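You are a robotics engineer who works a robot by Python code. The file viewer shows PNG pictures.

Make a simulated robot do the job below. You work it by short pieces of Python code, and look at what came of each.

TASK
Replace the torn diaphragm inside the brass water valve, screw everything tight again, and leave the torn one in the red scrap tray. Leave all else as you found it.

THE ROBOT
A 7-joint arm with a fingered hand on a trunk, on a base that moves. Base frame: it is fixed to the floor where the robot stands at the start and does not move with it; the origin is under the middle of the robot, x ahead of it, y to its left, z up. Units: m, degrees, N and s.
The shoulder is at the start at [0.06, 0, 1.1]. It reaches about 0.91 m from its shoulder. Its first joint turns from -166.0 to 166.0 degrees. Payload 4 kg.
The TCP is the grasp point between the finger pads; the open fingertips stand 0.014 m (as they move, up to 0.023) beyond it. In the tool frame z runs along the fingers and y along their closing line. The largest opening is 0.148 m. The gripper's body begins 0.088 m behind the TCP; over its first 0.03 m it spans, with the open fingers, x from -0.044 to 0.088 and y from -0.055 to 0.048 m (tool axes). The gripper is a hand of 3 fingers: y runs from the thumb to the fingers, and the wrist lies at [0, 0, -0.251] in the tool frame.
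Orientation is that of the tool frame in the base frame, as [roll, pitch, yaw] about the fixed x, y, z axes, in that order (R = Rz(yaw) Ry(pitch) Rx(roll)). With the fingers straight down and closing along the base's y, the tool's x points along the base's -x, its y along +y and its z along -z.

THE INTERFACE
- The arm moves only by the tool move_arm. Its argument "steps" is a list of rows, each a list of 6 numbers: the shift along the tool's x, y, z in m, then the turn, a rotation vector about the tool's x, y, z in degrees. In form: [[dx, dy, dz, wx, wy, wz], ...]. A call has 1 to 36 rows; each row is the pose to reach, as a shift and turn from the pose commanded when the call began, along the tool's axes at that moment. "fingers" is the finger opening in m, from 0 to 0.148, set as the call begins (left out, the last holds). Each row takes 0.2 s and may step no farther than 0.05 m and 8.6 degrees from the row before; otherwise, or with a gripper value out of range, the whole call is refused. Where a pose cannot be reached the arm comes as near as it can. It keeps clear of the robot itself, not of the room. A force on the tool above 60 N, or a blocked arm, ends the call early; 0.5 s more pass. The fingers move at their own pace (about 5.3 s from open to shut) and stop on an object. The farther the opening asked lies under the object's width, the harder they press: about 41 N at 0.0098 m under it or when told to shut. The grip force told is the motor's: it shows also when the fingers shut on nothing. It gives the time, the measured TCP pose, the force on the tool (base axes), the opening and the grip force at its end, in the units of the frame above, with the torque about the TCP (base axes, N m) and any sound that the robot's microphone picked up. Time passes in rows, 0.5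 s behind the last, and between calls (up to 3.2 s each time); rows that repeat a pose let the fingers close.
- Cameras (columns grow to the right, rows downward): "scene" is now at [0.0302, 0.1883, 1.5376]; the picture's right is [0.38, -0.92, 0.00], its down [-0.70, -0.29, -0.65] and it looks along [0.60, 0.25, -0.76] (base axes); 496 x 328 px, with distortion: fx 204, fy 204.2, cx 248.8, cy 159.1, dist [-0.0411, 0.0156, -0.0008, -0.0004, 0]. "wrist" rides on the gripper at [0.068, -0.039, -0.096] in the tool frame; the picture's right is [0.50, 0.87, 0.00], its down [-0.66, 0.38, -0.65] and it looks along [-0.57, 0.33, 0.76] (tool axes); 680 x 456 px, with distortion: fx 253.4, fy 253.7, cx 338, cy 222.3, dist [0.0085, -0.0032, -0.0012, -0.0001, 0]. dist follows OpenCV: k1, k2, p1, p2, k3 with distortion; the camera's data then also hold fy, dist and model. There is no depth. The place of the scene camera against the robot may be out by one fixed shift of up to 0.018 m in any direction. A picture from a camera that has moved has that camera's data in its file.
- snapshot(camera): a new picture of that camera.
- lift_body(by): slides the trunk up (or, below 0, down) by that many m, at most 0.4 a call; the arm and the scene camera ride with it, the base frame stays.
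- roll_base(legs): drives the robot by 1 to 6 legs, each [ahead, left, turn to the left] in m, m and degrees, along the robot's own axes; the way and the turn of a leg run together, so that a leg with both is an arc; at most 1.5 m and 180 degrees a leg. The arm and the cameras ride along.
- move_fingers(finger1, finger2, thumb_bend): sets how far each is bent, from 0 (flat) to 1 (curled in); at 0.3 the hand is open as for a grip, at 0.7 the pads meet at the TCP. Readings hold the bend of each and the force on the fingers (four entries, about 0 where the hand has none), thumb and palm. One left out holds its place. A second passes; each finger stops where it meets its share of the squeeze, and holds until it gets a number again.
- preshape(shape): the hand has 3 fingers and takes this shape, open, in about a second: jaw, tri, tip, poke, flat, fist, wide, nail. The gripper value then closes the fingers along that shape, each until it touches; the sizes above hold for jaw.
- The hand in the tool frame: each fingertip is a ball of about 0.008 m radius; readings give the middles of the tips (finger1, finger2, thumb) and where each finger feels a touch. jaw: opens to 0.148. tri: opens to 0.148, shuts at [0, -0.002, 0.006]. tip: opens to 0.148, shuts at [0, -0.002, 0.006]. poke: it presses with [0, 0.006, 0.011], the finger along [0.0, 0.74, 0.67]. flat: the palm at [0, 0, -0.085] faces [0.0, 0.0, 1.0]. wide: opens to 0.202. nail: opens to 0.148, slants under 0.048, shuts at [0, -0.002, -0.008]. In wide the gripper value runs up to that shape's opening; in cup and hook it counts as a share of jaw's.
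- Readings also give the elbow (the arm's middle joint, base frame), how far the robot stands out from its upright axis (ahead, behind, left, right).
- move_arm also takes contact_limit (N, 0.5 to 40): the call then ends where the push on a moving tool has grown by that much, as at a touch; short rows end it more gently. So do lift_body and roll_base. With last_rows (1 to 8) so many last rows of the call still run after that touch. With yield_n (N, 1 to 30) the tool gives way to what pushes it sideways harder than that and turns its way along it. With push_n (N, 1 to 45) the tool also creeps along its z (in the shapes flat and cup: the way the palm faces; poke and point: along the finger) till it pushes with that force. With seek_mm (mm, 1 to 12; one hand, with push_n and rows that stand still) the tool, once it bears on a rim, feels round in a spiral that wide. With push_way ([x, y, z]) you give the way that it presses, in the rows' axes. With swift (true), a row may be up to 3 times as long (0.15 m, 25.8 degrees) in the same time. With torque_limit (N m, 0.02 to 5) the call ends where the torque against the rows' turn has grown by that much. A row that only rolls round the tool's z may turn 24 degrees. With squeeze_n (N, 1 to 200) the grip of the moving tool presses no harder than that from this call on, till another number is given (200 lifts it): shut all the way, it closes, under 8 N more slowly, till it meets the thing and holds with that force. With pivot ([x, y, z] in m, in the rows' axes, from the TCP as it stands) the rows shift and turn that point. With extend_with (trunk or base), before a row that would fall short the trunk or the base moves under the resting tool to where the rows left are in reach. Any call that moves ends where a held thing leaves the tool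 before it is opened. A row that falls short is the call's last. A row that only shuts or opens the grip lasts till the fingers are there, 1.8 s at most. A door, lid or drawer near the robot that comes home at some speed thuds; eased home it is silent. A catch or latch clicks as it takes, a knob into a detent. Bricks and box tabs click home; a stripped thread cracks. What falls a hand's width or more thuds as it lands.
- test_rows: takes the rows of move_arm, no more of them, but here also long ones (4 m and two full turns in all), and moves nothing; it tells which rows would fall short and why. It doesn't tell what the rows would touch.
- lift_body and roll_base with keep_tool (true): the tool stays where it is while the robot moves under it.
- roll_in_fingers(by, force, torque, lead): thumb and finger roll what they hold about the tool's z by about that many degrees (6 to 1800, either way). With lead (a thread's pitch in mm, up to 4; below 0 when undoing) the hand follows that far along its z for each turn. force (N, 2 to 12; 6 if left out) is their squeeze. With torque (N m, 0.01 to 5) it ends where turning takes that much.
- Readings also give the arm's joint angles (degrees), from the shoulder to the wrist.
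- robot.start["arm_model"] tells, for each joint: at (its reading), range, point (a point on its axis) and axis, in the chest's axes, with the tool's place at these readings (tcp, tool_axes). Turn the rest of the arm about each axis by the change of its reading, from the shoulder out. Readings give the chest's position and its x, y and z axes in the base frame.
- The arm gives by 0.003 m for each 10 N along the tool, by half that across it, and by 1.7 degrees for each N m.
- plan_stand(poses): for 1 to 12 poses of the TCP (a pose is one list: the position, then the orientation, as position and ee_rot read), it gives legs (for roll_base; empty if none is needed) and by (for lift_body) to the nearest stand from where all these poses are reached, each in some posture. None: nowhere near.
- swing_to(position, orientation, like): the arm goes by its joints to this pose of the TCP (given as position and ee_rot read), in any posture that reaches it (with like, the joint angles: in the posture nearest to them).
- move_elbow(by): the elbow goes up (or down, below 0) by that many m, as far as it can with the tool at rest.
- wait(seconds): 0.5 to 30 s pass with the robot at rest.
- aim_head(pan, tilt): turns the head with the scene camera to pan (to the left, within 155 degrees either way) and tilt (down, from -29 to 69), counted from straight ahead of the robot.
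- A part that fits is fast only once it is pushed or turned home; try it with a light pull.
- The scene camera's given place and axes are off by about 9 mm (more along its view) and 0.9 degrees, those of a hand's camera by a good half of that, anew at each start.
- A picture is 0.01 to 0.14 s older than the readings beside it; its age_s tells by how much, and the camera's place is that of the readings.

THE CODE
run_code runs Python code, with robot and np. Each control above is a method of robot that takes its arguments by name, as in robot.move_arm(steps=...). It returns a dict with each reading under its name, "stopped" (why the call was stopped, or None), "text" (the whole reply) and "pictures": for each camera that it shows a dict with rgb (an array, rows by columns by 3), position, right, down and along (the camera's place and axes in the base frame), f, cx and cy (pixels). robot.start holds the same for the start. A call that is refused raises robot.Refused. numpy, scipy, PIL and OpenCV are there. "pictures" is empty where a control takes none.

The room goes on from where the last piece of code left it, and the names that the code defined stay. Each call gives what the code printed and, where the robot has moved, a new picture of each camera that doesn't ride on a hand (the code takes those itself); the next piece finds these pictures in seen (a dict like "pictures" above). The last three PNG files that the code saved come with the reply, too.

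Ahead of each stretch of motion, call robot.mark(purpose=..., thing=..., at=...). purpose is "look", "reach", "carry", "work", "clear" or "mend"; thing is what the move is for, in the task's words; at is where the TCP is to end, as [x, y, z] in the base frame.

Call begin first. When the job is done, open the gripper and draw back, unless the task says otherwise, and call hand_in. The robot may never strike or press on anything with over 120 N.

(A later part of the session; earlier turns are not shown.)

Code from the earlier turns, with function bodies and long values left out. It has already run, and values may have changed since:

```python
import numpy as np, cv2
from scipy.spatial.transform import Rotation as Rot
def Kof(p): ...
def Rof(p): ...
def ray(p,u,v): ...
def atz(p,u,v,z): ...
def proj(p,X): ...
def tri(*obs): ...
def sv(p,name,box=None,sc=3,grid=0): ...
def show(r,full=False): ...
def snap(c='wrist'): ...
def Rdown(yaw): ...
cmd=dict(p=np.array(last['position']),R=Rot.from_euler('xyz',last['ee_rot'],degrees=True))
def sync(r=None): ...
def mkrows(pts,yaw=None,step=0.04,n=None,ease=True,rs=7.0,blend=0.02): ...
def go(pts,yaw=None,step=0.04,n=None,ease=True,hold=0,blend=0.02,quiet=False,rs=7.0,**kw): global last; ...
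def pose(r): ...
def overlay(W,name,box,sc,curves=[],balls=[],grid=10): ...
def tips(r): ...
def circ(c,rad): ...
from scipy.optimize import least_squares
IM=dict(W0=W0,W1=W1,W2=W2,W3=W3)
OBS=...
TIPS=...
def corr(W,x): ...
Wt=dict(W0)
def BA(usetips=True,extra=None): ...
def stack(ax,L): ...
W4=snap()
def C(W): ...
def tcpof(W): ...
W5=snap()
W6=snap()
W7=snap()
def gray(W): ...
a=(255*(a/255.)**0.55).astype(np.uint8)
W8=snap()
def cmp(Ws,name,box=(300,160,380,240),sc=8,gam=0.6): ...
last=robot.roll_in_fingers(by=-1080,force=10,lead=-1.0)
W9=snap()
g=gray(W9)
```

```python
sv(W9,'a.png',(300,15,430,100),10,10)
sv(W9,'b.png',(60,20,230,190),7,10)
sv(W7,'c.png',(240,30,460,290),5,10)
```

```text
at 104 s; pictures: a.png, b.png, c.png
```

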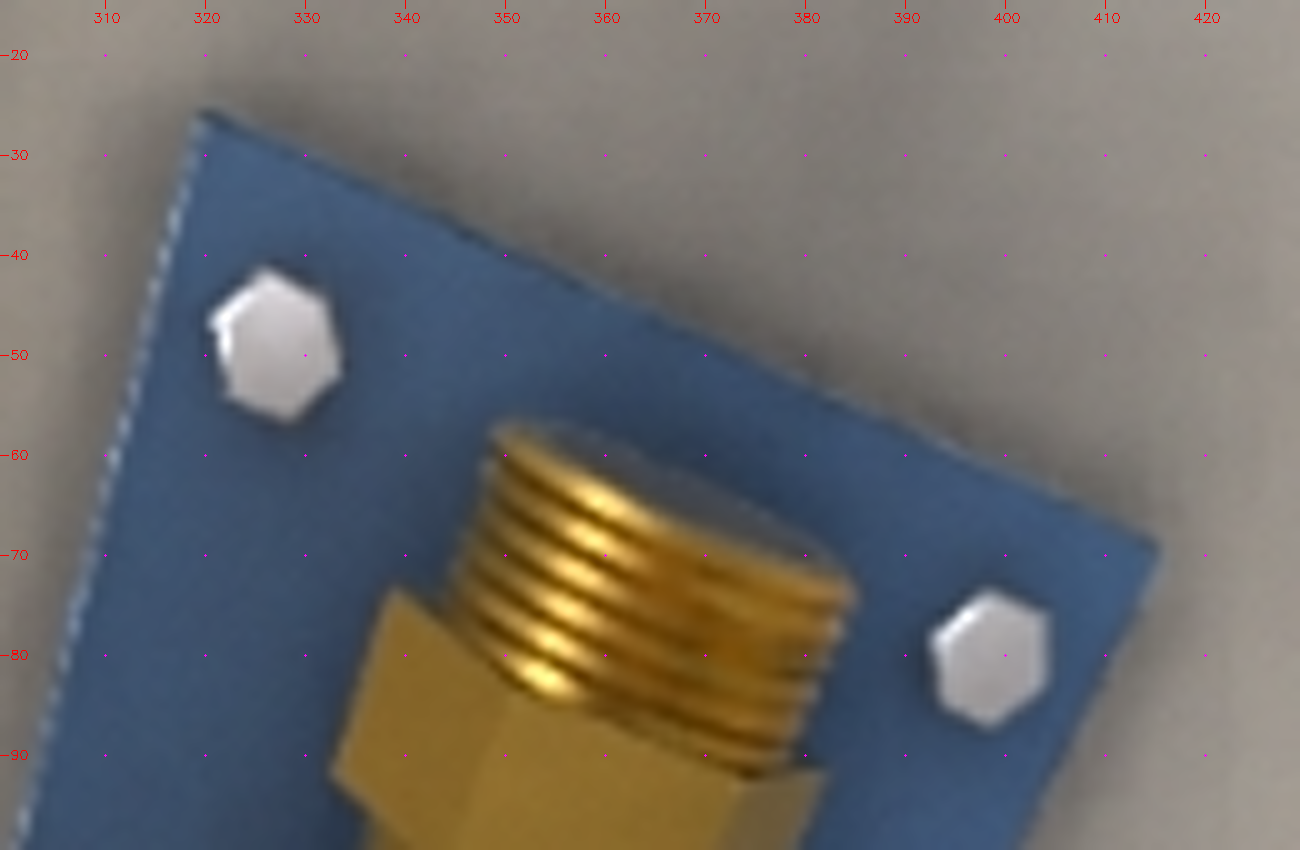

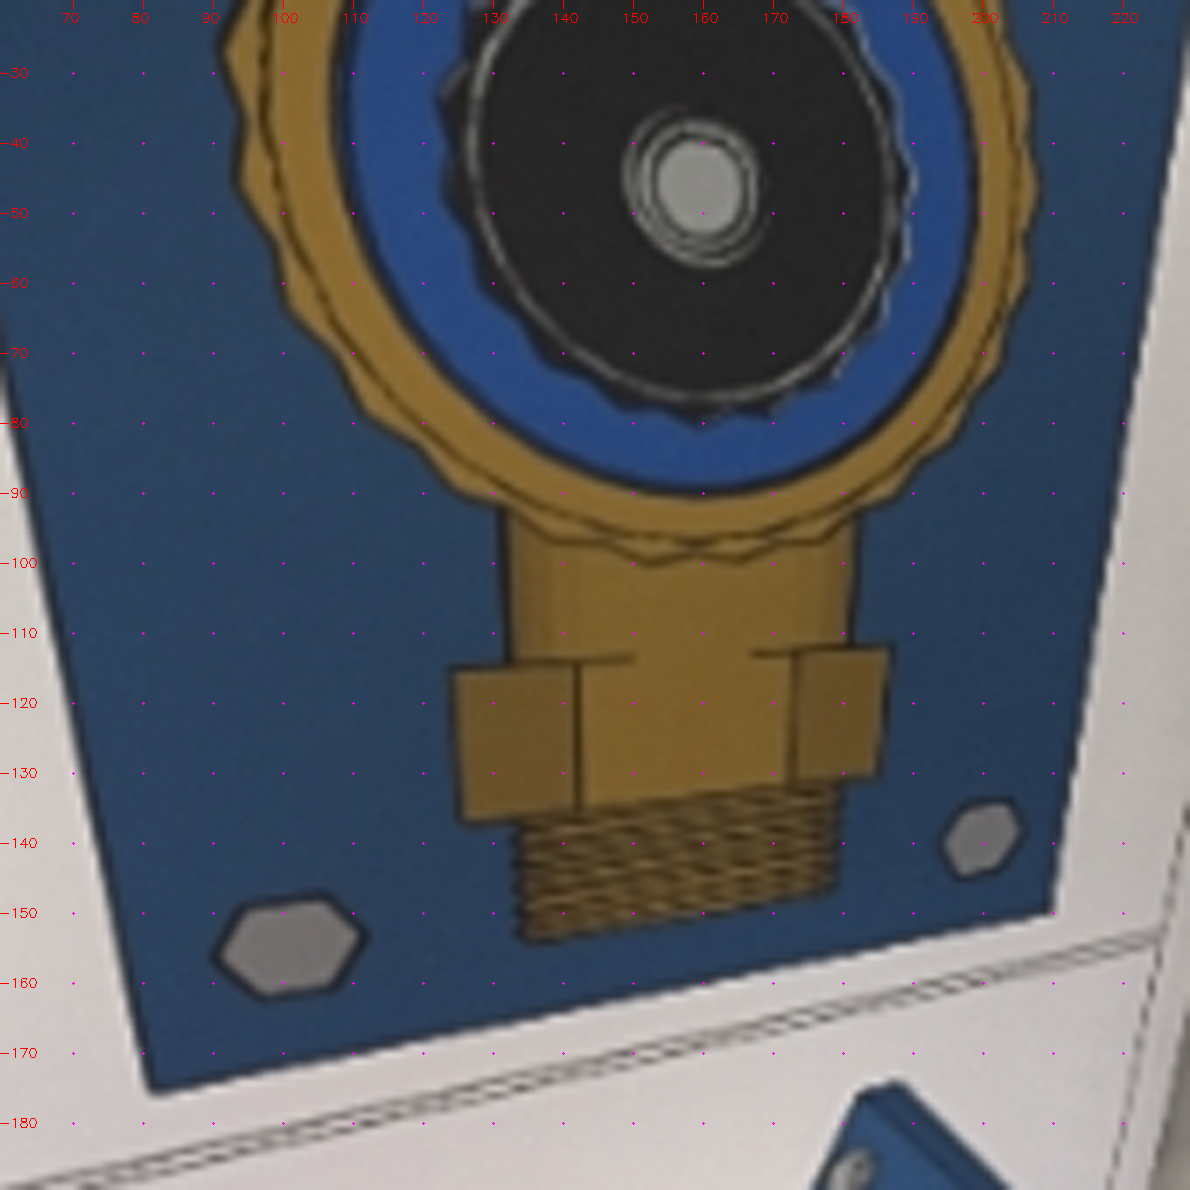

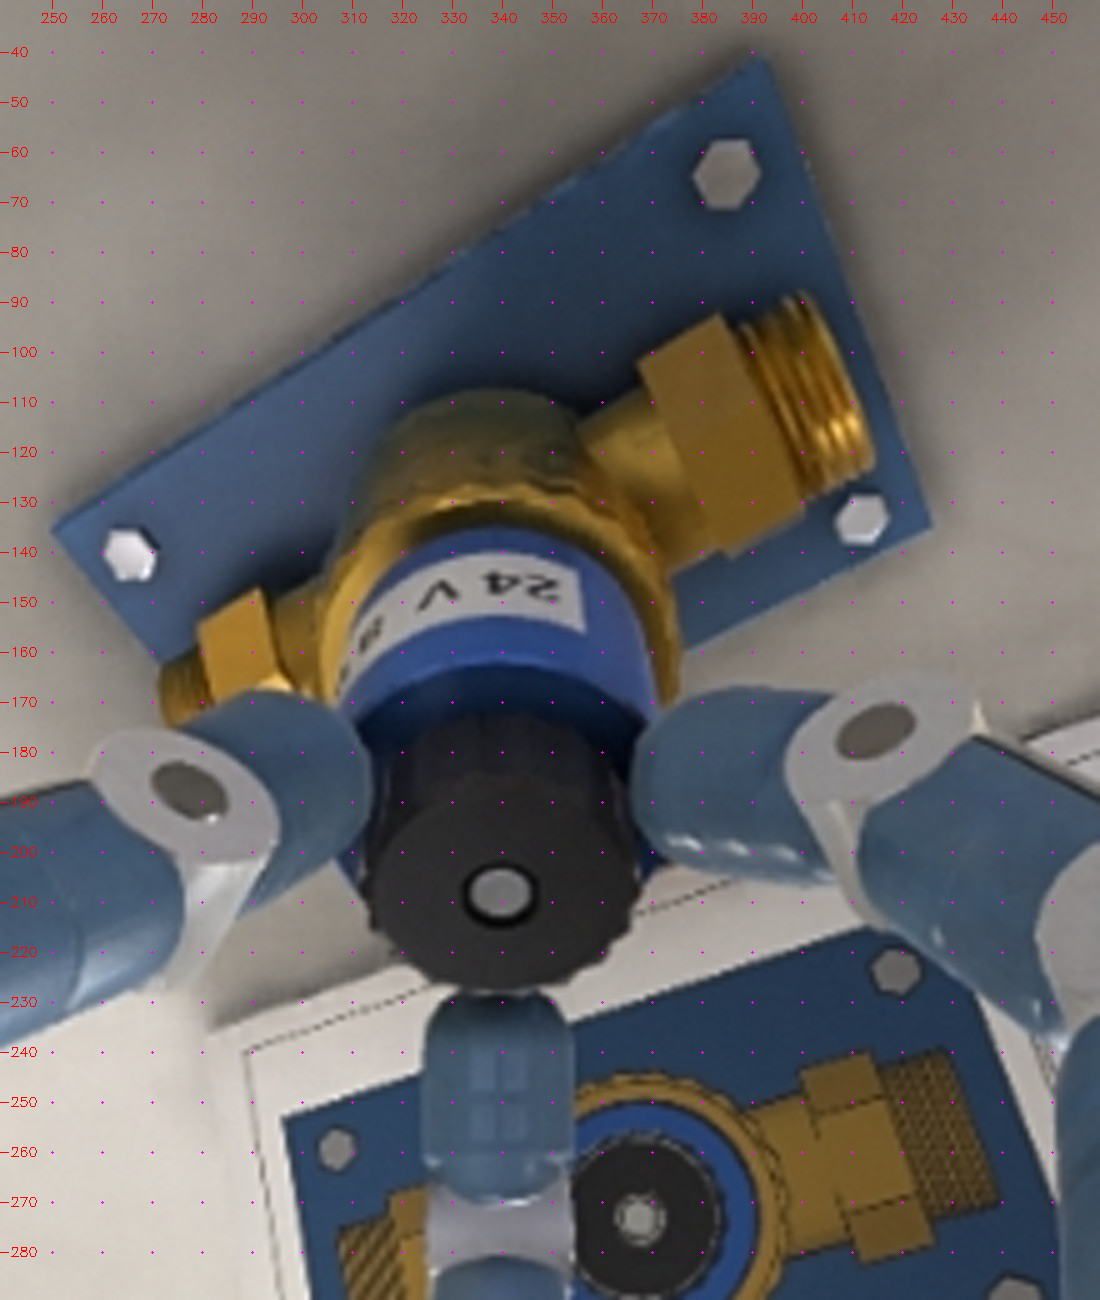

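```python
def blob(W,u,v,rad=10,ch=0):
    g=cv2.resize(W['rgb'][...,ch].astype(np.float32),None,fx=4,fy=4,interpolation=cv2.INTER_LINEAR)
    U,V=int((u+.5)*4),int((v+.5)*4);r=rad*4;a=g[V-r:V+r,U-r:U+r]
    hi=np.median(a[r-6:r+6,r-6:r+6]);lo=np.percentile(a,25);m=(a>(hi+lo)/2).astype(np.uint8)
    m=cv2.morphologyEx(m,cv2.MORPH_OPEN,np.ones((5,5),np.uint8))
    n,lab,st,ce=cv2.connectedComponentsWithStats(m);k=lab[r,r]
    if k==0 or st[k,0]==0 or st[k,1]==0 or st[k,0]+st[k,2]>=2*r or st[k,1]+st[k,3]>=2*r:return None
    return ((ce[k,0]+U-r+.5)/4-.5,(ce[k,1]+V-r+.5)/4-.5)
IM.update(W4=W4,W5=W5,W6=W6,W7=W7,W8=W8,W9=W9)
for k in ('bBL','bBR','pb2','pb3','pb4'):OBS[k]={}
g7=dict(bFR=(265.5,140.5),bFL=(385,64.5),bBL=(412,133.3),pb=(418.7,223.8),pb2=(443,290),pb3=(307,259.5),pb4=(318,320.5),pm=(367.3,273.3))
for i in ('W4','W5','W6','W7','W8'):
    for k,uv in g7.items():
        b=blob(IM[i],*uv,rad=11 if k=='bFL' else 9)
        if b:OBS[k][i]=b
for i,d in dict(W9=dict(bFR=(398.5,80.3),bBR=(327.3,49),pb=(199.7,139.4),pb2=(101,154.8),pm=(159.4,46.4)),W3=dict(bFR=(275,133),bFL=(382.5,62.3),bBL=(408.3,125),pb2=(438,269),pb3=(312.3,244.7),pb=(416,209.5)),W2=dict(pb2=(408.5,290),pb3=(316,250.5),pb4=(317,296),pb=(401,243.6),pm=(359.5,269.5))).items():
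    for k,uv in d.items():
        b=blob(IM[i],*uv,rad=14 if i=='W9' else 9);print(i,k,uv,b)
        OBS[k][i]=b if b and np.hypot(*np.subtract(b,uv))<1 else uv
OBS['bBR']['W3']=(309.8,178.7)
OBS['stud'].update(W4=(341.7,210.3),W5=(339.9,209.8),W6=(340,210.75),W7=(339.6,208.05))
del OBS['cBR'],OBS['cFL'],OBS['cFR']
import inspect
def BA(usetips=True,extra=None):
    ims=list(IM);pn=list(OBS)
    X0=np.concatenate([tri(*[(IM[i],*uv) for i,uv in OBS[k].items()])[0] for k in pn])
    def f(x):
        res=[x[:3]/0.004,x[3:6]/0.008];Cc={}
        for j,i in enumerate(ims):
            e=x[6+6*j:12+6*j];res+=[e[:3]/0.0006,e[3:]/0.001];Cc[i]=corr(IM[i],x[:6]+e)
        X=x[6+6*len(ims):].reshape(-1,3)
        for i in ims:
            js=[j for j,k in enumerate(pn) if i in OBS[k]]
            res.append(((proj(Cc[i],X[js])-[OBS[pn[j]][i] for j in js])/0.3).ravel())
        if usetips:
            for t,uv in TIPS:res.append(((proj(corr(Wt,x[:6]),np.array(t))-uv)/2).ravel())
        if extra:res.append(extra(dict(zip(pn,X)),x))
        return np.concatenate(res)
    s=least_squares(f,np.r_[np.zeros(6+6*len(ims)),X0],x_scale=0.001,loss='soft_l1',f_scale=2)
    cov=np.linalg.inv(s.jac.T@s.jac);sd=np.sqrt(np.diag(cov))
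    print('cost',s.cost,len(s.fun)-len(s.x),'he',s.x[:3],np.degrees(s.x[3:6]),'sd',sd[:3],np.degrees(sd[3:6]))
    X=s.x[6+6*len(ims):].reshape(-1,3)
    for j,k in enumerate(pn):print(k,X[j],sd[6+6*len(ims):].reshape(-1,3)[j])
    return s.x[:6],{i:corr(IM[i],s.x[:6]+s.x[6+6*j:12+6*j]) for j,i in enumerate(ims)},dict(zip(pn,X))
def ex(P,x):
    b=np.array([P[k] for k in('bFR','bFL','bBL','bBR')])
    return np.r_[(b[:,2]-b[:,2].mean()),(b[0]+b[2]-b[1]-b[3])[:2],(b.mean(0)-P['stud'])[:2]]/0.0002
BA(False,ex);HE,CAM,PT=BA(True,ex)
Ht=corr(Wt,HE);TC2=Ht['position'];RC2=Rot.from_matrix(Rof(Ht))
def tcp2(Wc):
    R=Rot.from_matrix(Rof(Wc))*RC2.inv();return Wc['position']-R.apply(TC2),R.as_euler('xyz',degrees=True)
for i in CAM:print(i,tcp2(CAM[i]))
print(TC2,[ (z,proj(Ht,[0,0,z])[0]) for z in(-0.02,-0.01,0,0.01,0.02)])
```

```text
W9 bFR (398.5, 80.3) (np.float64(398.6040410958904), np.float64(80.19006849315069))
W9 bBR (327.3, 49) (np.float64(326.9959638554217), np.float64(48.85319277108434))
W9 pb (199.7, 139.4) (np.float64(199.7504424778761), np.float64(139.26858407079646))
W9 pb2 (101, 154.8) (np.float64(100.90155807365439), np.float64(154.7826664305949))
W9 pm (159.4, 46.4) (np.float64(158.11972944483486), np.float64(47.00351370344343))
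W3 bFR (275, 133) (np.float64(275.1391304347826), np.float64(133.0638586956522))
W3 bFL (382.5, 62.3) (np.float64(382.9671441228588), np.float64(62.04230655640875))
W3 bBL (408.3, 125) (np.float64(408.62123706491064), np.float64(125.3293744120414))
W3 pb2 (438, 269) (np.float64(438.0680320150659), np.float64(269.04778719397365))
W3 pb3 (312.3, 244.7) (np.float64(312.61492322456814), np.float64(244.70705374280232))
W3 pb (416, 209.5) (np.float64(416.192843866171), np.float64(209.4859045848823))
W2 pb2 (408.5, 290) (np.float64(408.2214285714286), np.float64(290.05765306122447))
W2 pb3 (316, 250.5) (np.float64(315.494140625), np.float64(250.88411458333331))
W2 pb4 (317, 296) (np.float64(317.0524017467249), np.float64(296.54366812227073))
W2 pb (401, 243.6) (np.float64(400.97710396039605), np.float64(243.55507425742573))
W2 pm (359.5, 269.5) (np.float64(359.93810096153845), np.float64(269.9777644230769))
cost 22.94434792973525 110 he [-0.0018 -0.0019 -0.0017] [0.1641 0.3422 0.1998] sd [0.0005 0.0027 0.0031] [0.0775 0.0889 0.1093]
stud [ 0.7191 -0.0101  0.9568] [0.0004 0.0004 0.0042]
bFR [ 0.7124 -0.0678  0.8645] [0.0004 0.0004 0.0042]
bFL [0.6756 0.0289 0.8645] [0.0005 0.0004 0.0042]
pc [ 0.8264 -0.0724  0.8822] [0.0017 0.0006 0.0045]
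pb [0.7993 0.0499 0.8904] [0.0006 0.0005 0.0042]
pm [ 0.8283 -0.0013  0.9165] [0.0006 0.0005 0.0042]
dtop [0.5825 0.1584 0.8958] [0.0008 0.001  0.0043]
bBL [0.7262 0.0478 0.8646] [0.0005 0.0005 0.0042]
bBR [ 0.7628 -0.049   0.8644] [0.0004 0.0004 0.0042]
pb2 [0.828  0.0576 0.942 ] [0.0007 0.0006 0.0042]
pb3 [ 0.8284 -0.0606  0.8907] [0.0014 0.0006 0.0044]
pb4 [ 0.8574 -0.053   0.9418] [0.0016 0.0006 0.0043]
cost 29.383122666833554 128 he [-0.0018  0.0007 -0.0041] [0.1711 0.3373 0.1991] sd [0.0004 0.0004 0.0006] [0.0772 0.0856 0.1049]
stud [ 0.7193 -0.0102  0.9605] [0.0004 0.0003 0.0007]
bFR [ 0.7125 -0.0679  0.8683] [0.0004 0.0004 0.0009]
bFL [0.6758 0.0288 0.8683] [0.0004 0.0004 0.0009]
pc [ 0.8264 -0.0724  0.886 ] [0.0017 0.0006 0.0018]
pb [0.7993 0.0497 0.8942] [0.0006 0.0005 0.0009]
pm [ 0.8282 -0.0015  0.9203] [0.0006 0.0004 0.0008]
dtop [0.5829 0.1583 0.8994] [0.0007 0.001  0.0011]
bBL [0.7263 0.0476 0.8684] [0.0004 0.0004 0.0009]
bBR [ 0.7628 -0.049   0.8683] [0.0004 0.0004 0.0009]
pb2 [0.8279 0.0573 0.9457] [0.0007 0.0005 0.0008]
pb3 [ 0.8284 -0.0606  0.8944] [0.0013 0.0006 0.0014]
pb4 [ 0.8574 -0.053   0.9455] [0.0016 0.0006 0.0011]
W0 (array([ 0.2636, -0.2153,  1.072 ]), array([-179.9817,   -0.0041,  179.9424]))
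W1 (array([ 0.4402, -0.2156,  1.0729]), array([179.9943,  -0.0967, 179.9382]))
W2 (array([ 0.6545, -0.055 ,  1.0295]), array([-179.8402,   -0.2635,  158.0475]))
W3 (array([ 0.7166, -0.0121,  0.9888]), array([-179.7815,   -0.0411,  139.74  ]))
W4 (array([ 0.7201, -0.0116,  0.9619]), array([-179.8709,    0.035 ,  139.8878]))
W5 (array([ 0.7203, -0.0106,  0.9624]), array([-179.8542,   -0.0019,  139.8719]))
W6 (array([ 0.7189, -0.0104,  0.9636]), array([-179.853 ,   -0.0022,  139.9227]))
W7 (array([ 0.7193, -0.0103,  0.9653]), array([179.9526,  -0.1235, 140.4074]))
W8 (array([ 0.7185, -0.0104,  0.9663]), array([179.5935,   0.0144, 140.3848]))
W9 (array([ 0.7194, -0.0112,  0.9717]), array([-179.5964,    0.3159,  -79.4137]))
[ 0.0686 -0.0416 -0.0998] [(-0.02, array([340.1279, 241.9121])), (-0.01, array([339.8484, 226.9335])), (0, array([339.6018, 213.7239])), (0.01, array([339.3827, 201.9859])), (0.02, array([339.1867, 191.4854]))]
at 104 s; pictures: none, as the robot has not moved
```

```python
AX=np.array([0.7193,-0.0102])
def mkrows(pts,yaw=None,step=0.04,n=None,ease=True,rs=7.0,blend=0.02):
    P=np.vstack([cmd['p'],np.atleast_2d(np.array(pts,float))])
    Q=[P[0]];bl=np.broadcast_to(blend,(max(len(P)-2,1),))
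    for i in range(1,len(P)-1):
        a,b,c=P[i-1],P[i],P[i+1];la,lc=np.linalg.norm(b-a),np.linalg.norm(c-b);d=min(bl[i-1],la/2,lc/2)
        A=b+(a-b)/la*d;Cc=b+(c-b)/lc*d
        for t in np.linspace(0,1,9):Q.append((1-t)**2*A+2*t*(1-t)*b+t*t*Cc)
    Q.append(P[-1]);Q=np.array(Q)
    s=np.r_[0,np.cumsum(np.linalg.norm(np.diff(Q,axis=0),axis=1)+1e-9)]
    rv=np.zeros(3) if yaw is None else (cmd['R'].inv()*Rdown(yaw)).as_rotvec(degrees=True)
    k=1.5 if ease else 1
    if n is None:n=int(max(1,np.ceil(k*s[-1]/step),np.ceil(k*np.linalg.norm(rv)/rs)))
    t=np.arange(1,n+1)/n
    if ease:t=3*t*t-2*t**3
    X=np.stack([np.interp(t*s[-1],s,Q[:,j]) for j in range(3)],1)
    rows=np.hstack([cmd['R'].inv().apply(X-cmd['p']),t[:,None]*rv])
    return rows,P[-1],cmd['R']*Rot.from_rotvec(rv,degrees=True)
cmd['p']=np.array([0.7194,-0.0110,0.9716]);cmd['R']=Rot.from_euler('xyz',[-179.75,0.25,-79.4],degrees=True)
NUT=np.array([0.610,0.046])
robot.mark(purpose='carry',thing='black nut of the valve',at=[*NUT,0.875])
go([[0.7194,-0.0106,0.995],[*NUT,0.995],[*NUT,0.883]],yaw=200,blend=[0.01,0.04],rs=8.3)
r10=last;W10=snap();print(tcpof(W10));sv(W10,'a.png',sc=2,grid=20);cmp((W9,W10),'b.png')
```

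```text
{'stopped': None, 'time_s': 106.8, 'position': [0.6094, 0.0441, 0.8839], 'ee_rot': [179.7, 0.0, -159.6], 'ft_force': [0.1, -0.3, -0.7], 'moment': [-0.02, -0.03, 0.01], 'grip_width': 0.0253, 'grip_force': 8.9, 'finger forces': [8.2, 7.7, 0.0, 0.0, 8.3, 0.1], 'fingertips': [[0.0171, 0.0102, 0.0059], [-0.0171, 0.0101, 0.0053], [0.0003, -0.0203, 0.0061]], 'joint angles': [20.2, 27.9, 31.0, 123.6, -24.5, 34.5, -82.0]}
  EXTRA ['touch: [[0.0125, 0.0068, 0.0066], [-0.0132, 0.007, 0.0045], [0.0006, -0.0139, 0.0065]]', "joints allow a turn about the tool's z of: [330.0, -120.0]"]
(array([0.6083, 0.0435, 0.8821]), array([ 179.6798,    0.0157, -159.7476]))
at 107 s; pictures: scene, a.png, b.png
```

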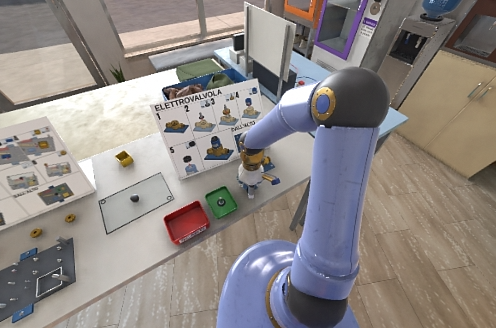

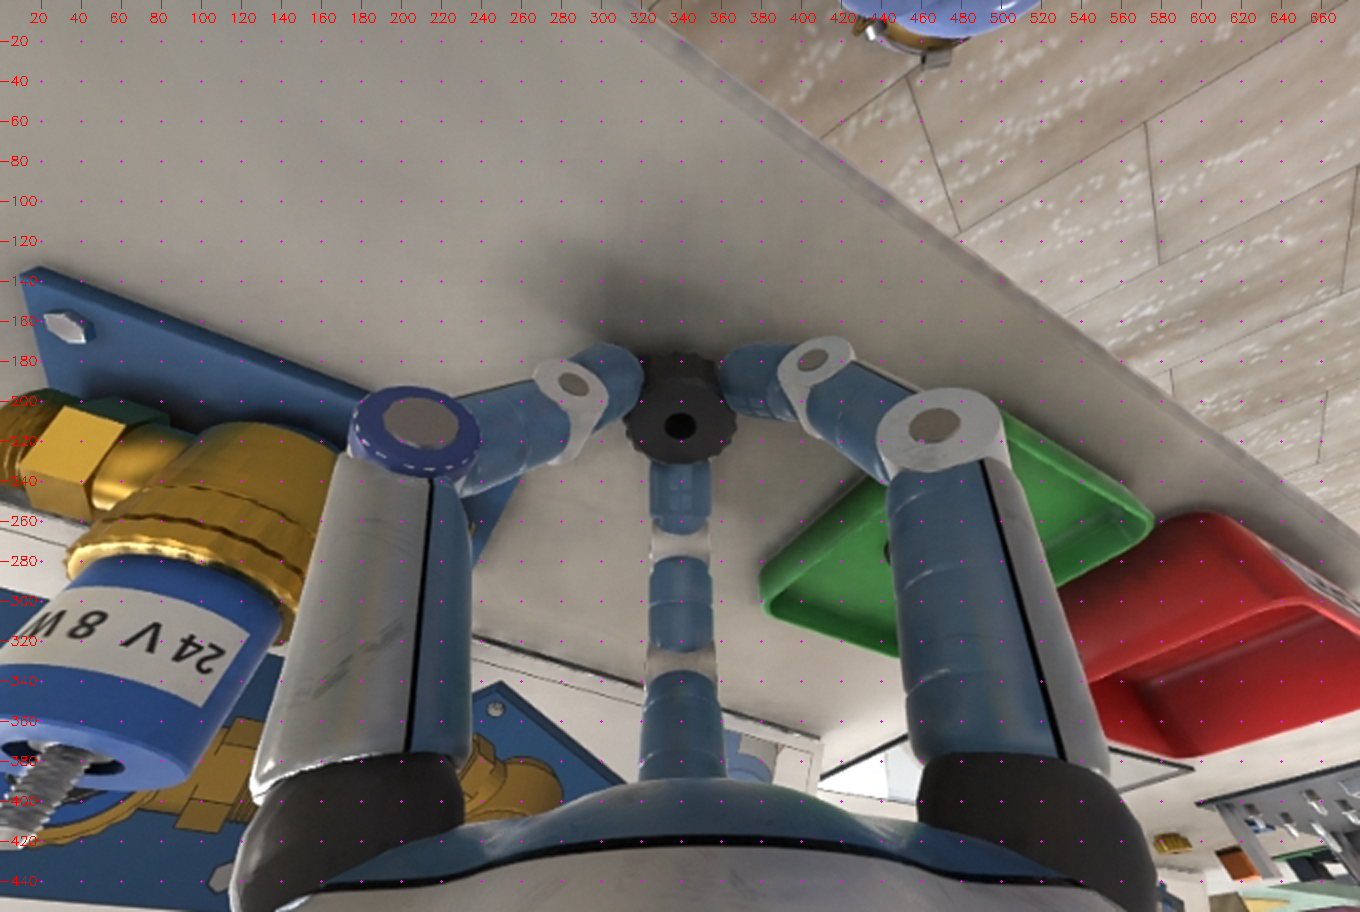

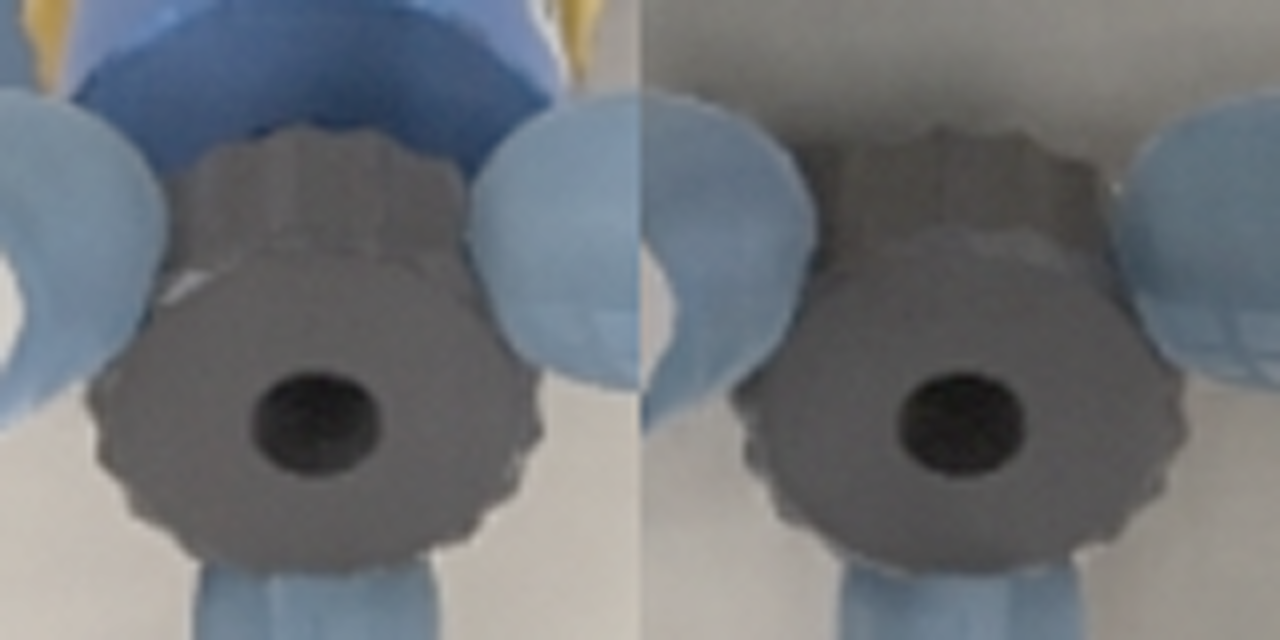

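```python
def fuse(W=None,k=0.6):
    P,R=pose(last)
    if W is not None:
        P2,e2=tcpof(W);P=(P+P2)/2;R2=Rot.from_euler('xyz',e2,degrees=True);R=R*Rot.from_rotvec((R.inv()*R2).as_rotvec()/2)
    cmd['p']=cmd['p']+k*(P-cmd['p']);cmd['R']=cmd['R']*Rot.from_rotvec(k*(cmd['R'].inv()*R).as_rotvec())
    print('cmd',cmd['p'],cmd['R'].as_euler('xyz',degrees=True))
fuse(W10,0.8)
p0=cmd['p'].copy()
go([p0[0],p0[1],0.870],yaw=200.3,step=0.0013,ease=False,contact_limit=3)
r11=last;W11=snap();print(tcpof(W11));cmp((W10,W11),'b.png')
```

```text
cmd [0.6091 0.0443 0.883 ] [ 179.7519    0.0061 -159.739 ]
{'stopped': "stopped in row 9: the force on the tool changed by as much as was asked; the commanded pose now lies on the row's line, as far along as the tool got", 'time_s': 109.1, 'position': [0.6089, 0.0459, 0.8745], 'ee_rot': [-180.0, 0.2, -159.6], 'ft_force': [-0.5, -0.6, 0.9], 'moment': [0.0, 0.0, -0.03], 'grip_width': 0.0262, 'grip_force': 10.1, 'finger forces': [10.6, 9.2, 0.0, 0.1, 9.6, 0.0], 'fingertips': [[0.0171, 0.0102, 0.0059], [-0.0171, 0.0101, 0.0053], [0.0005, -0.02, 0.0048]], 'joint angles': [18.6, 28.9, 29.8, 123.7, -25.9, 33.3, -80.3]}
  EXTRA ['touch: [[0.013, 0.008, 0.006], [-0.0126, 0.0067, 0.0049], [0.0001, -0.0147, 0.0047]]', "joints allow a turn about the tool's z of: [330.0, -130.0]", "stopped in row 9: the force on the tool changed by as much as was asked; the commanded pose now lies on the row's line, as far along as the tool got"]
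(array([0.6084, 0.0456, 0.8747]), array([-179.9102,    0.0392, -159.6731]))
at 109 s; pictures: scene, b.png
```

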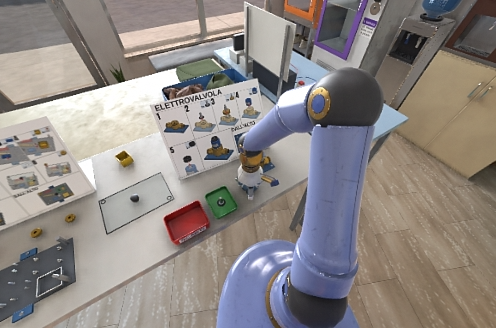

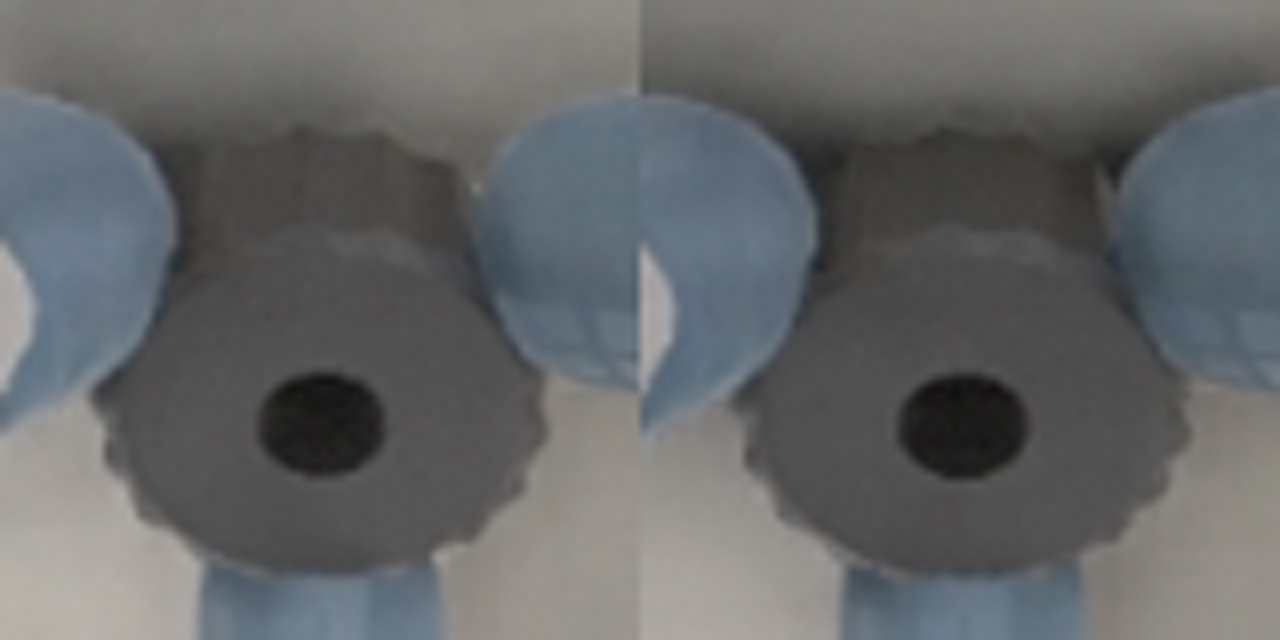

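```python
NUT=np.array([0.6087,0.0455])
cmd['p']=np.array([*NUT,0.8743]);cmd['R']=Rot.from_euler('xyz',[-179.97,0.05,-159.7],degrees=True)
robot.mark(purpose='clear',thing='black nut of the valve',at=[*NUT,0.90])
go([*NUT,0.875],n=1,hold=1,fingers=0.04)
W12=snap();cmp((W11,W12),'b.png')
robot.mark(purpose='reach',thing='blue coil of the valve',at=[*AX,0.941])
go([[*NUT,1.0],[*AX,1.0],[*AX,0.972]],yaw=160,blend=[0.04,0.015],fingers=0.056,step=0.045)
r13=last;W13=snap();fuse(W13)
L=[(0.9605,0.003),(0.948,0.0195),(0.915,0.0195),(0.915,0.0245)]
overlay(C(W13),'a.png',(260,100,420,280),6,stack(AX,L))
```

```text
{'stopped': None, 'time_s': 110.4, 'position': [0.6097, 0.0464, 0.8763], 'ee_rot': [-180.0, 0.2, -159.6], 'ft_force': [0.6, -0.7, 0.2], 'moment': [-0.04, -0.04, -0.01], 'grip_width': 0.0394, 'grip_force': 0.0, 'finger forces': [0.0, 0.0, 0.1, 0.0, 0.0, 0.0], 'fingertips': [[0.0246, 0.014, 0.0067], [-0.0237, 0.0142, 0.0062], [0.0002, -0.0275, 0.0064]], 'joint angles': [18.7, 28.7, 29.9, 123.7, -25.8, 33.4, -80.4]}
  EXTRA ["joints allow a turn about the tool's z of: [330.0, -130.0]"]
{'stopped': None, 'time_s': 112.6, 'position': [0.7194, -0.0099, 0.9727], 'ee_rot': [179.7, 0.1, 159.8], 'ft_force': [-0.5, 0.2, -0.1], 'moment': [0.01, 0.01, 0.01], 'grip_width': 0.0558, 'grip_force': 0.1, 'finger forces': [0.0, 0.0, 0.0, 0.1, 0.0, 0.1], 'fingertips': [[0.0309, 0.018, 0.0059], [-0.0315, 0.0188, 0.0065], [-0.0004, -0.036, 0.0054]], 'joint angles': [19.5, 30.7, 24.6, 95.5, -14.5, 56.7, -59.8]}
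  EXTRA ["joints allow a turn about the tool's z of: [290.0, -150.0]"]
cmd [ 0.7192 -0.01    0.9726] [179.8484   0.0638 159.867 ]
at 113 s; pictures: scene, b.png, a.png
```

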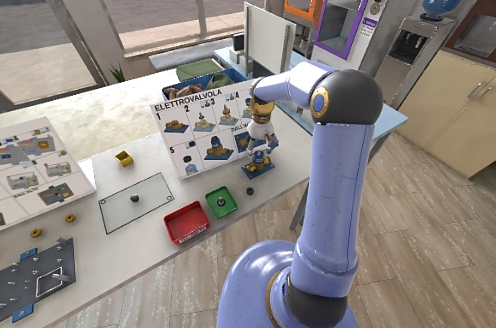

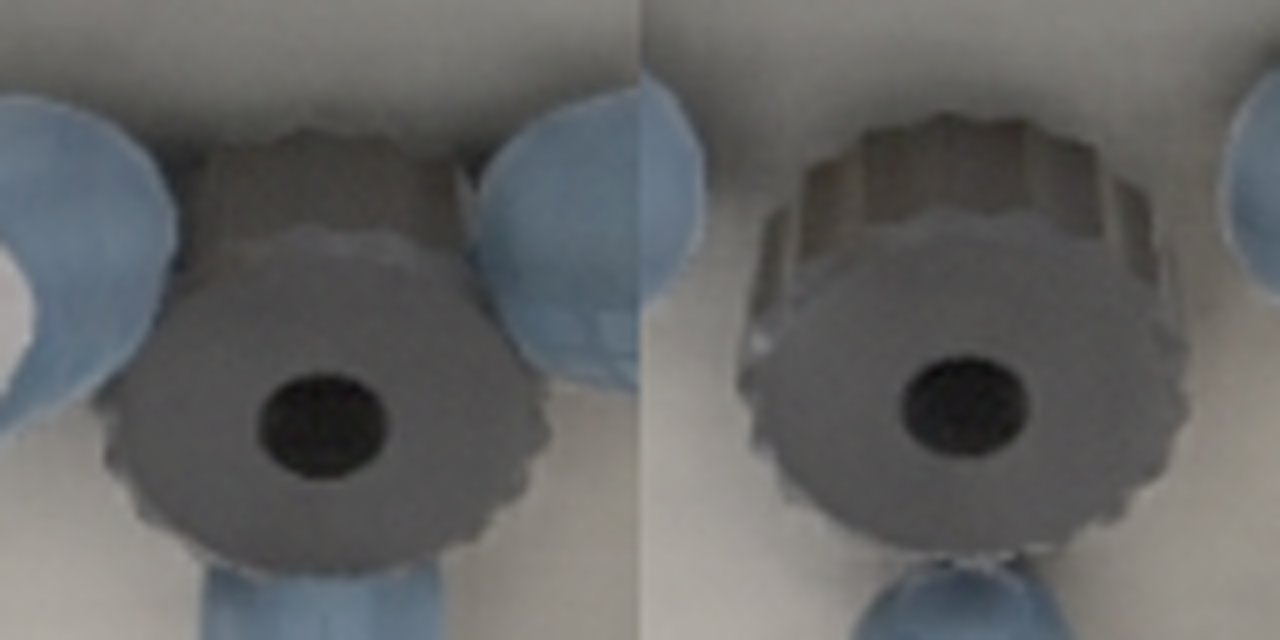

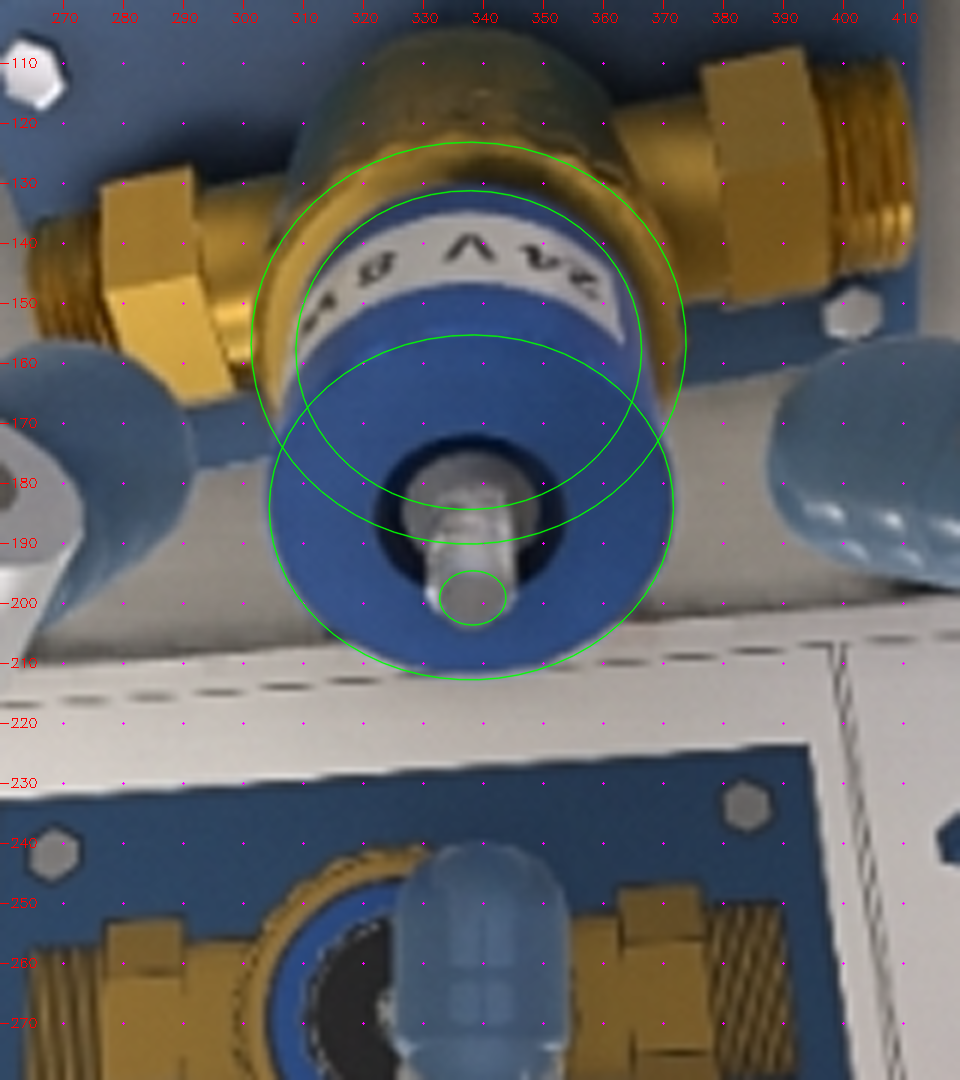

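```python
FEAT=['bFR','bFL','bBL','bBR','pb','pb2','pb3','pb4','pm']
def locate(W,verbose=True):
    Wc=C(W);ob=[]
    for k in FEAT:
        if (PT[k]-Wc['position'])@Wc['along']<0.04:continue
        u,v=proj(Wc,PT[k])[0];d=np.linalg.norm(PT[k]-Wc['position']);rad=int(np.clip(2.2/d,8,22))
        if not(rad+1<u<679-rad and rad+1<v<455-rad):continue
        b=blob(W,u,v,rad)
        if b and np.hypot(b[0]-u,b[1]-v)<3.5:ob.append((k,b))
    for it in range(3):
        if not ob:return Wc
        X=np.array([PT[k] for k,b in ob]);U=np.array([b for k,b in ob])
        f=lambda e:np.r_[e[:3]/0.0007,e[3:]/0.001,((proj(corr(W,HE+e),X)-U)/0.3).ravel()]
        s=least_squares(f,np.zeros(6),x_scale=0.001,loss='soft_l1');err=np.linalg.norm(s.fun[6:].reshape(-1,2),axis=1)*0.3
        if err.max()<0.8:break
        ob.pop(int(err.argmax()))
    Wc=corr(W,HE+s.x)
    if verbose:print('locate',[k for k,b in ob],err.round(2),tcp2(Wc))
    return Wc
def setcmd(Wc):
    P,e=tcp2(Wc);cmd['p']=P;cmd['R']=Rot.from_euler('xyz',e,degrees=True)
setcmd(locate(W13))
go([*AX,0.941],yaw=160,step=0.016,fingers=0.048)
W14=snap();C14=locate(W14);setcmd(C14)
go([*AX,0.941],n=1,hold=2,fingers=0.0,squeeze_n=12)
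r15=last;W15=snap();C15=locate(W15)
overlay(C15,'a.png',(260,100,420,280),6,stack(AX,L))
```

```text
locate ['bFR', 'bFL', 'bBL', 'pb', 'pb2', 'pb3', 'pb4'] [0.09 0.16 0.17 0.02 0.05 0.06 0.15] (array([ 0.719 , -0.0096,  0.9729]), array([179.7965,   0.1023, 159.7627]))
{'stopped': None, 'time_s': 113.7, 'position': [0.7202, -0.0118, 0.9397], 'ee_rot': [-180.0, 0.1, 160.1], 'ft_force': [0.7, -0.8, 0.5], 'moment': [-0.02, 0.05, 0.02], 'grip_width': 0.0454, 'grip_force': 0.1, 'finger forces': [0.1, 0.0, 0.0, 0.1, 0.0, 0.1], 'fingertips': [[0.0246, 0.0144, 0.0046], [-0.0249, 0.0141, 0.0046], [-0.0007, -0.0308, 0.0057]], 'joint angles': [18.6, 33.6, 23.4, 97.1, -16.3, 52.6, -58.8]}
  EXTRA ["joints allow a turn about the tool's z of: [290.0, -140.0]"]
locate ['bFR', 'bFL', 'pb', 'pb2', 'pb3', 'pb4'] [0.15 0.09 0.1  0.12 0.11 0.08] (array([ 0.7196, -0.0106,  0.9406]), array([-179.8301,   -0.0369,  160.1264]))
{'stopped': None, 'time_s': 115.2, 'position': [0.7202, -0.0118, 0.9395], 'ee_rot': [-180.0, 0.1, 160.1], 'ft_force': [-0.1, -0.8, 0.9], 'moment': [-0.01, 0.0, -0.03], 'grip_width': 0.036, 'grip_force': 12.0, 'finger forces': [10.0, 10.0, 0.1, 0.0, 10.5, 0.1], 'fingertips': [[0.0222, 0.013, 0.0055], [-0.0214, 0.0119, 0.0053], [0.0, -0.0241, 0.0046]], 'joint angles': [18.6, 33.6, 23.4, 97.1, -16.3, 52.5, -58.8]}
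  EXTRA ['mean force: [0.11, 0.35, 0.19]', 'touch: [[0.0166, 0.0099, 0.0055], [-0.0162, 0.0098, 0.0049], [-0.0007, -0.0185, 0.0044]]', "joints allow a turn about the tool's z of: [290.0, -150.0]"]
locate ['bFR', 'bFL', 'pb', 'pb2', 'pb3', 'pb4'] [0.21 0.16 0.05 0.12 0.13 0.05] (array([ 0.7197, -0.0107,  0.9404]), array([-179.8283,   -0.0072,  160.1302]))
at 115 s; pictures: scene, a.png
```

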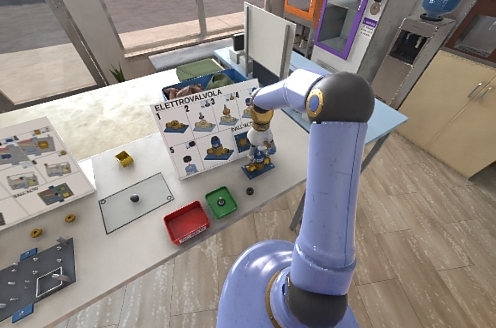

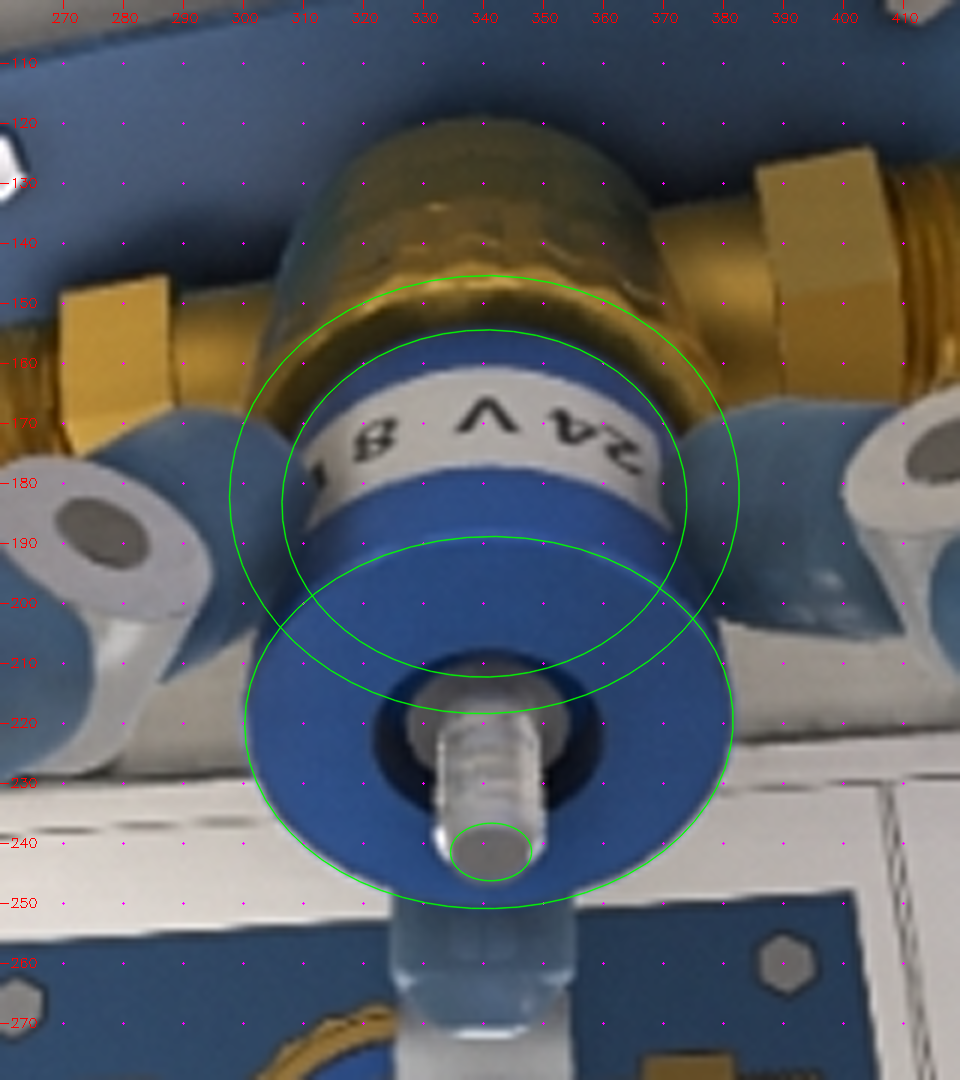

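```python
COIL=np.array([0.732,-0.235])
robot.mark(purpose='carry',thing='blue coil of the valve',at=[*COIL,0.8865])
setcmd(C15)
go([*AX,0.992],yaw=160,step=0.005,ease=False,contact_limit=8)
W16=snap();C16=locate(W16);sv(W16,'a.png',(260,100,420,280),6,10)
if not last['stopped'] and last['grip_force']>5 and last['grip_width']>0.03:
    setcmd(C16)
    go([[*AX,1.012],[*COIL,1.0],[*COIL,0.893]],yaw=160,blend=[0.01,0.05],step=0.045)
    W17=snap();fuse(W17);sv(W17,'b.png',sc=2,grid=20)
```

```text
{'stopped': None, 'time_s': 117.8, 'position': [0.7189, -0.0098, 0.9924], 'ee_rot': [-180.0, 0.1, 160.1], 'ft_force': [1.0, 0.4, -1.6], 'moment': [-0.01, -0.02, -0.01], 'grip_width': 0.0358, 'grip_force': 11.8, 'finger forces': [10.0, 9.8, 0.0, 0.0, 10.5, 0.0], 'fingertips': [[0.0222, 0.013, 0.0055], [-0.0214, 0.0119, 0.0053], [0.0, -0.0241, 0.0046]], 'joint angles': [19.6, 29.2, 24.8, 94.1, -13.8, 59.6, -60.6]}
  EXTRA ['touch: [[0.0164, 0.0102, 0.0049], [-0.0162, 0.01, 0.0045], [-0.0005, -0.0184, 0.0058]]', "joints allow a turn about the tool's z of: [290.0, -150.0]"]
locate ['bFR', 'bFL', 'bBL', 'bBR', 'pb2', 'pb4'] [0.09 0.14 0.12 0.15 0.05 0.19] (array([ 0.7184, -0.0106,  0.9923]), array([-179.9534,    0.1137,  160.0475]))
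{'stopped': None, 'time_s': 120.7, 'position': [0.7349, -0.2349, 0.895], 'ee_rot': [-180.0, 0.1, 160.1], 'ft_force': [-0.1, 0.1, -0.6], 'moment': [-0.02, 0.02, -0.03], 'grip_width': 0.0358, 'grip_force': 12.0, 'finger forces': [9.5, 9.9, 0.0, 0.0, 10.8, 0.0], 'fingertips': [[0.0222, 0.013, 0.0055], [-0.0214, 0.0119, 0.0053], [-0.0001, -0.0252, 0.0047]], 'joint angles': [36.5, 47.1, 18.0, 80.5, -16.2, 54.8, -84.7]}
  EXTRA ['touch: [[0.0164, 0.0111, 0.0052], [-0.015, 0.0097, 0.0045], [0.0002, -0.0187, 0.0046]]', "joints allow a turn about the tool's z of: [300.0, -110.0]"]
cmd [ 0.7332 -0.2345  0.8938] [-179.9699    0.0608  160.0408]
at 121 s; pictures: scene, a.png, b.png
```

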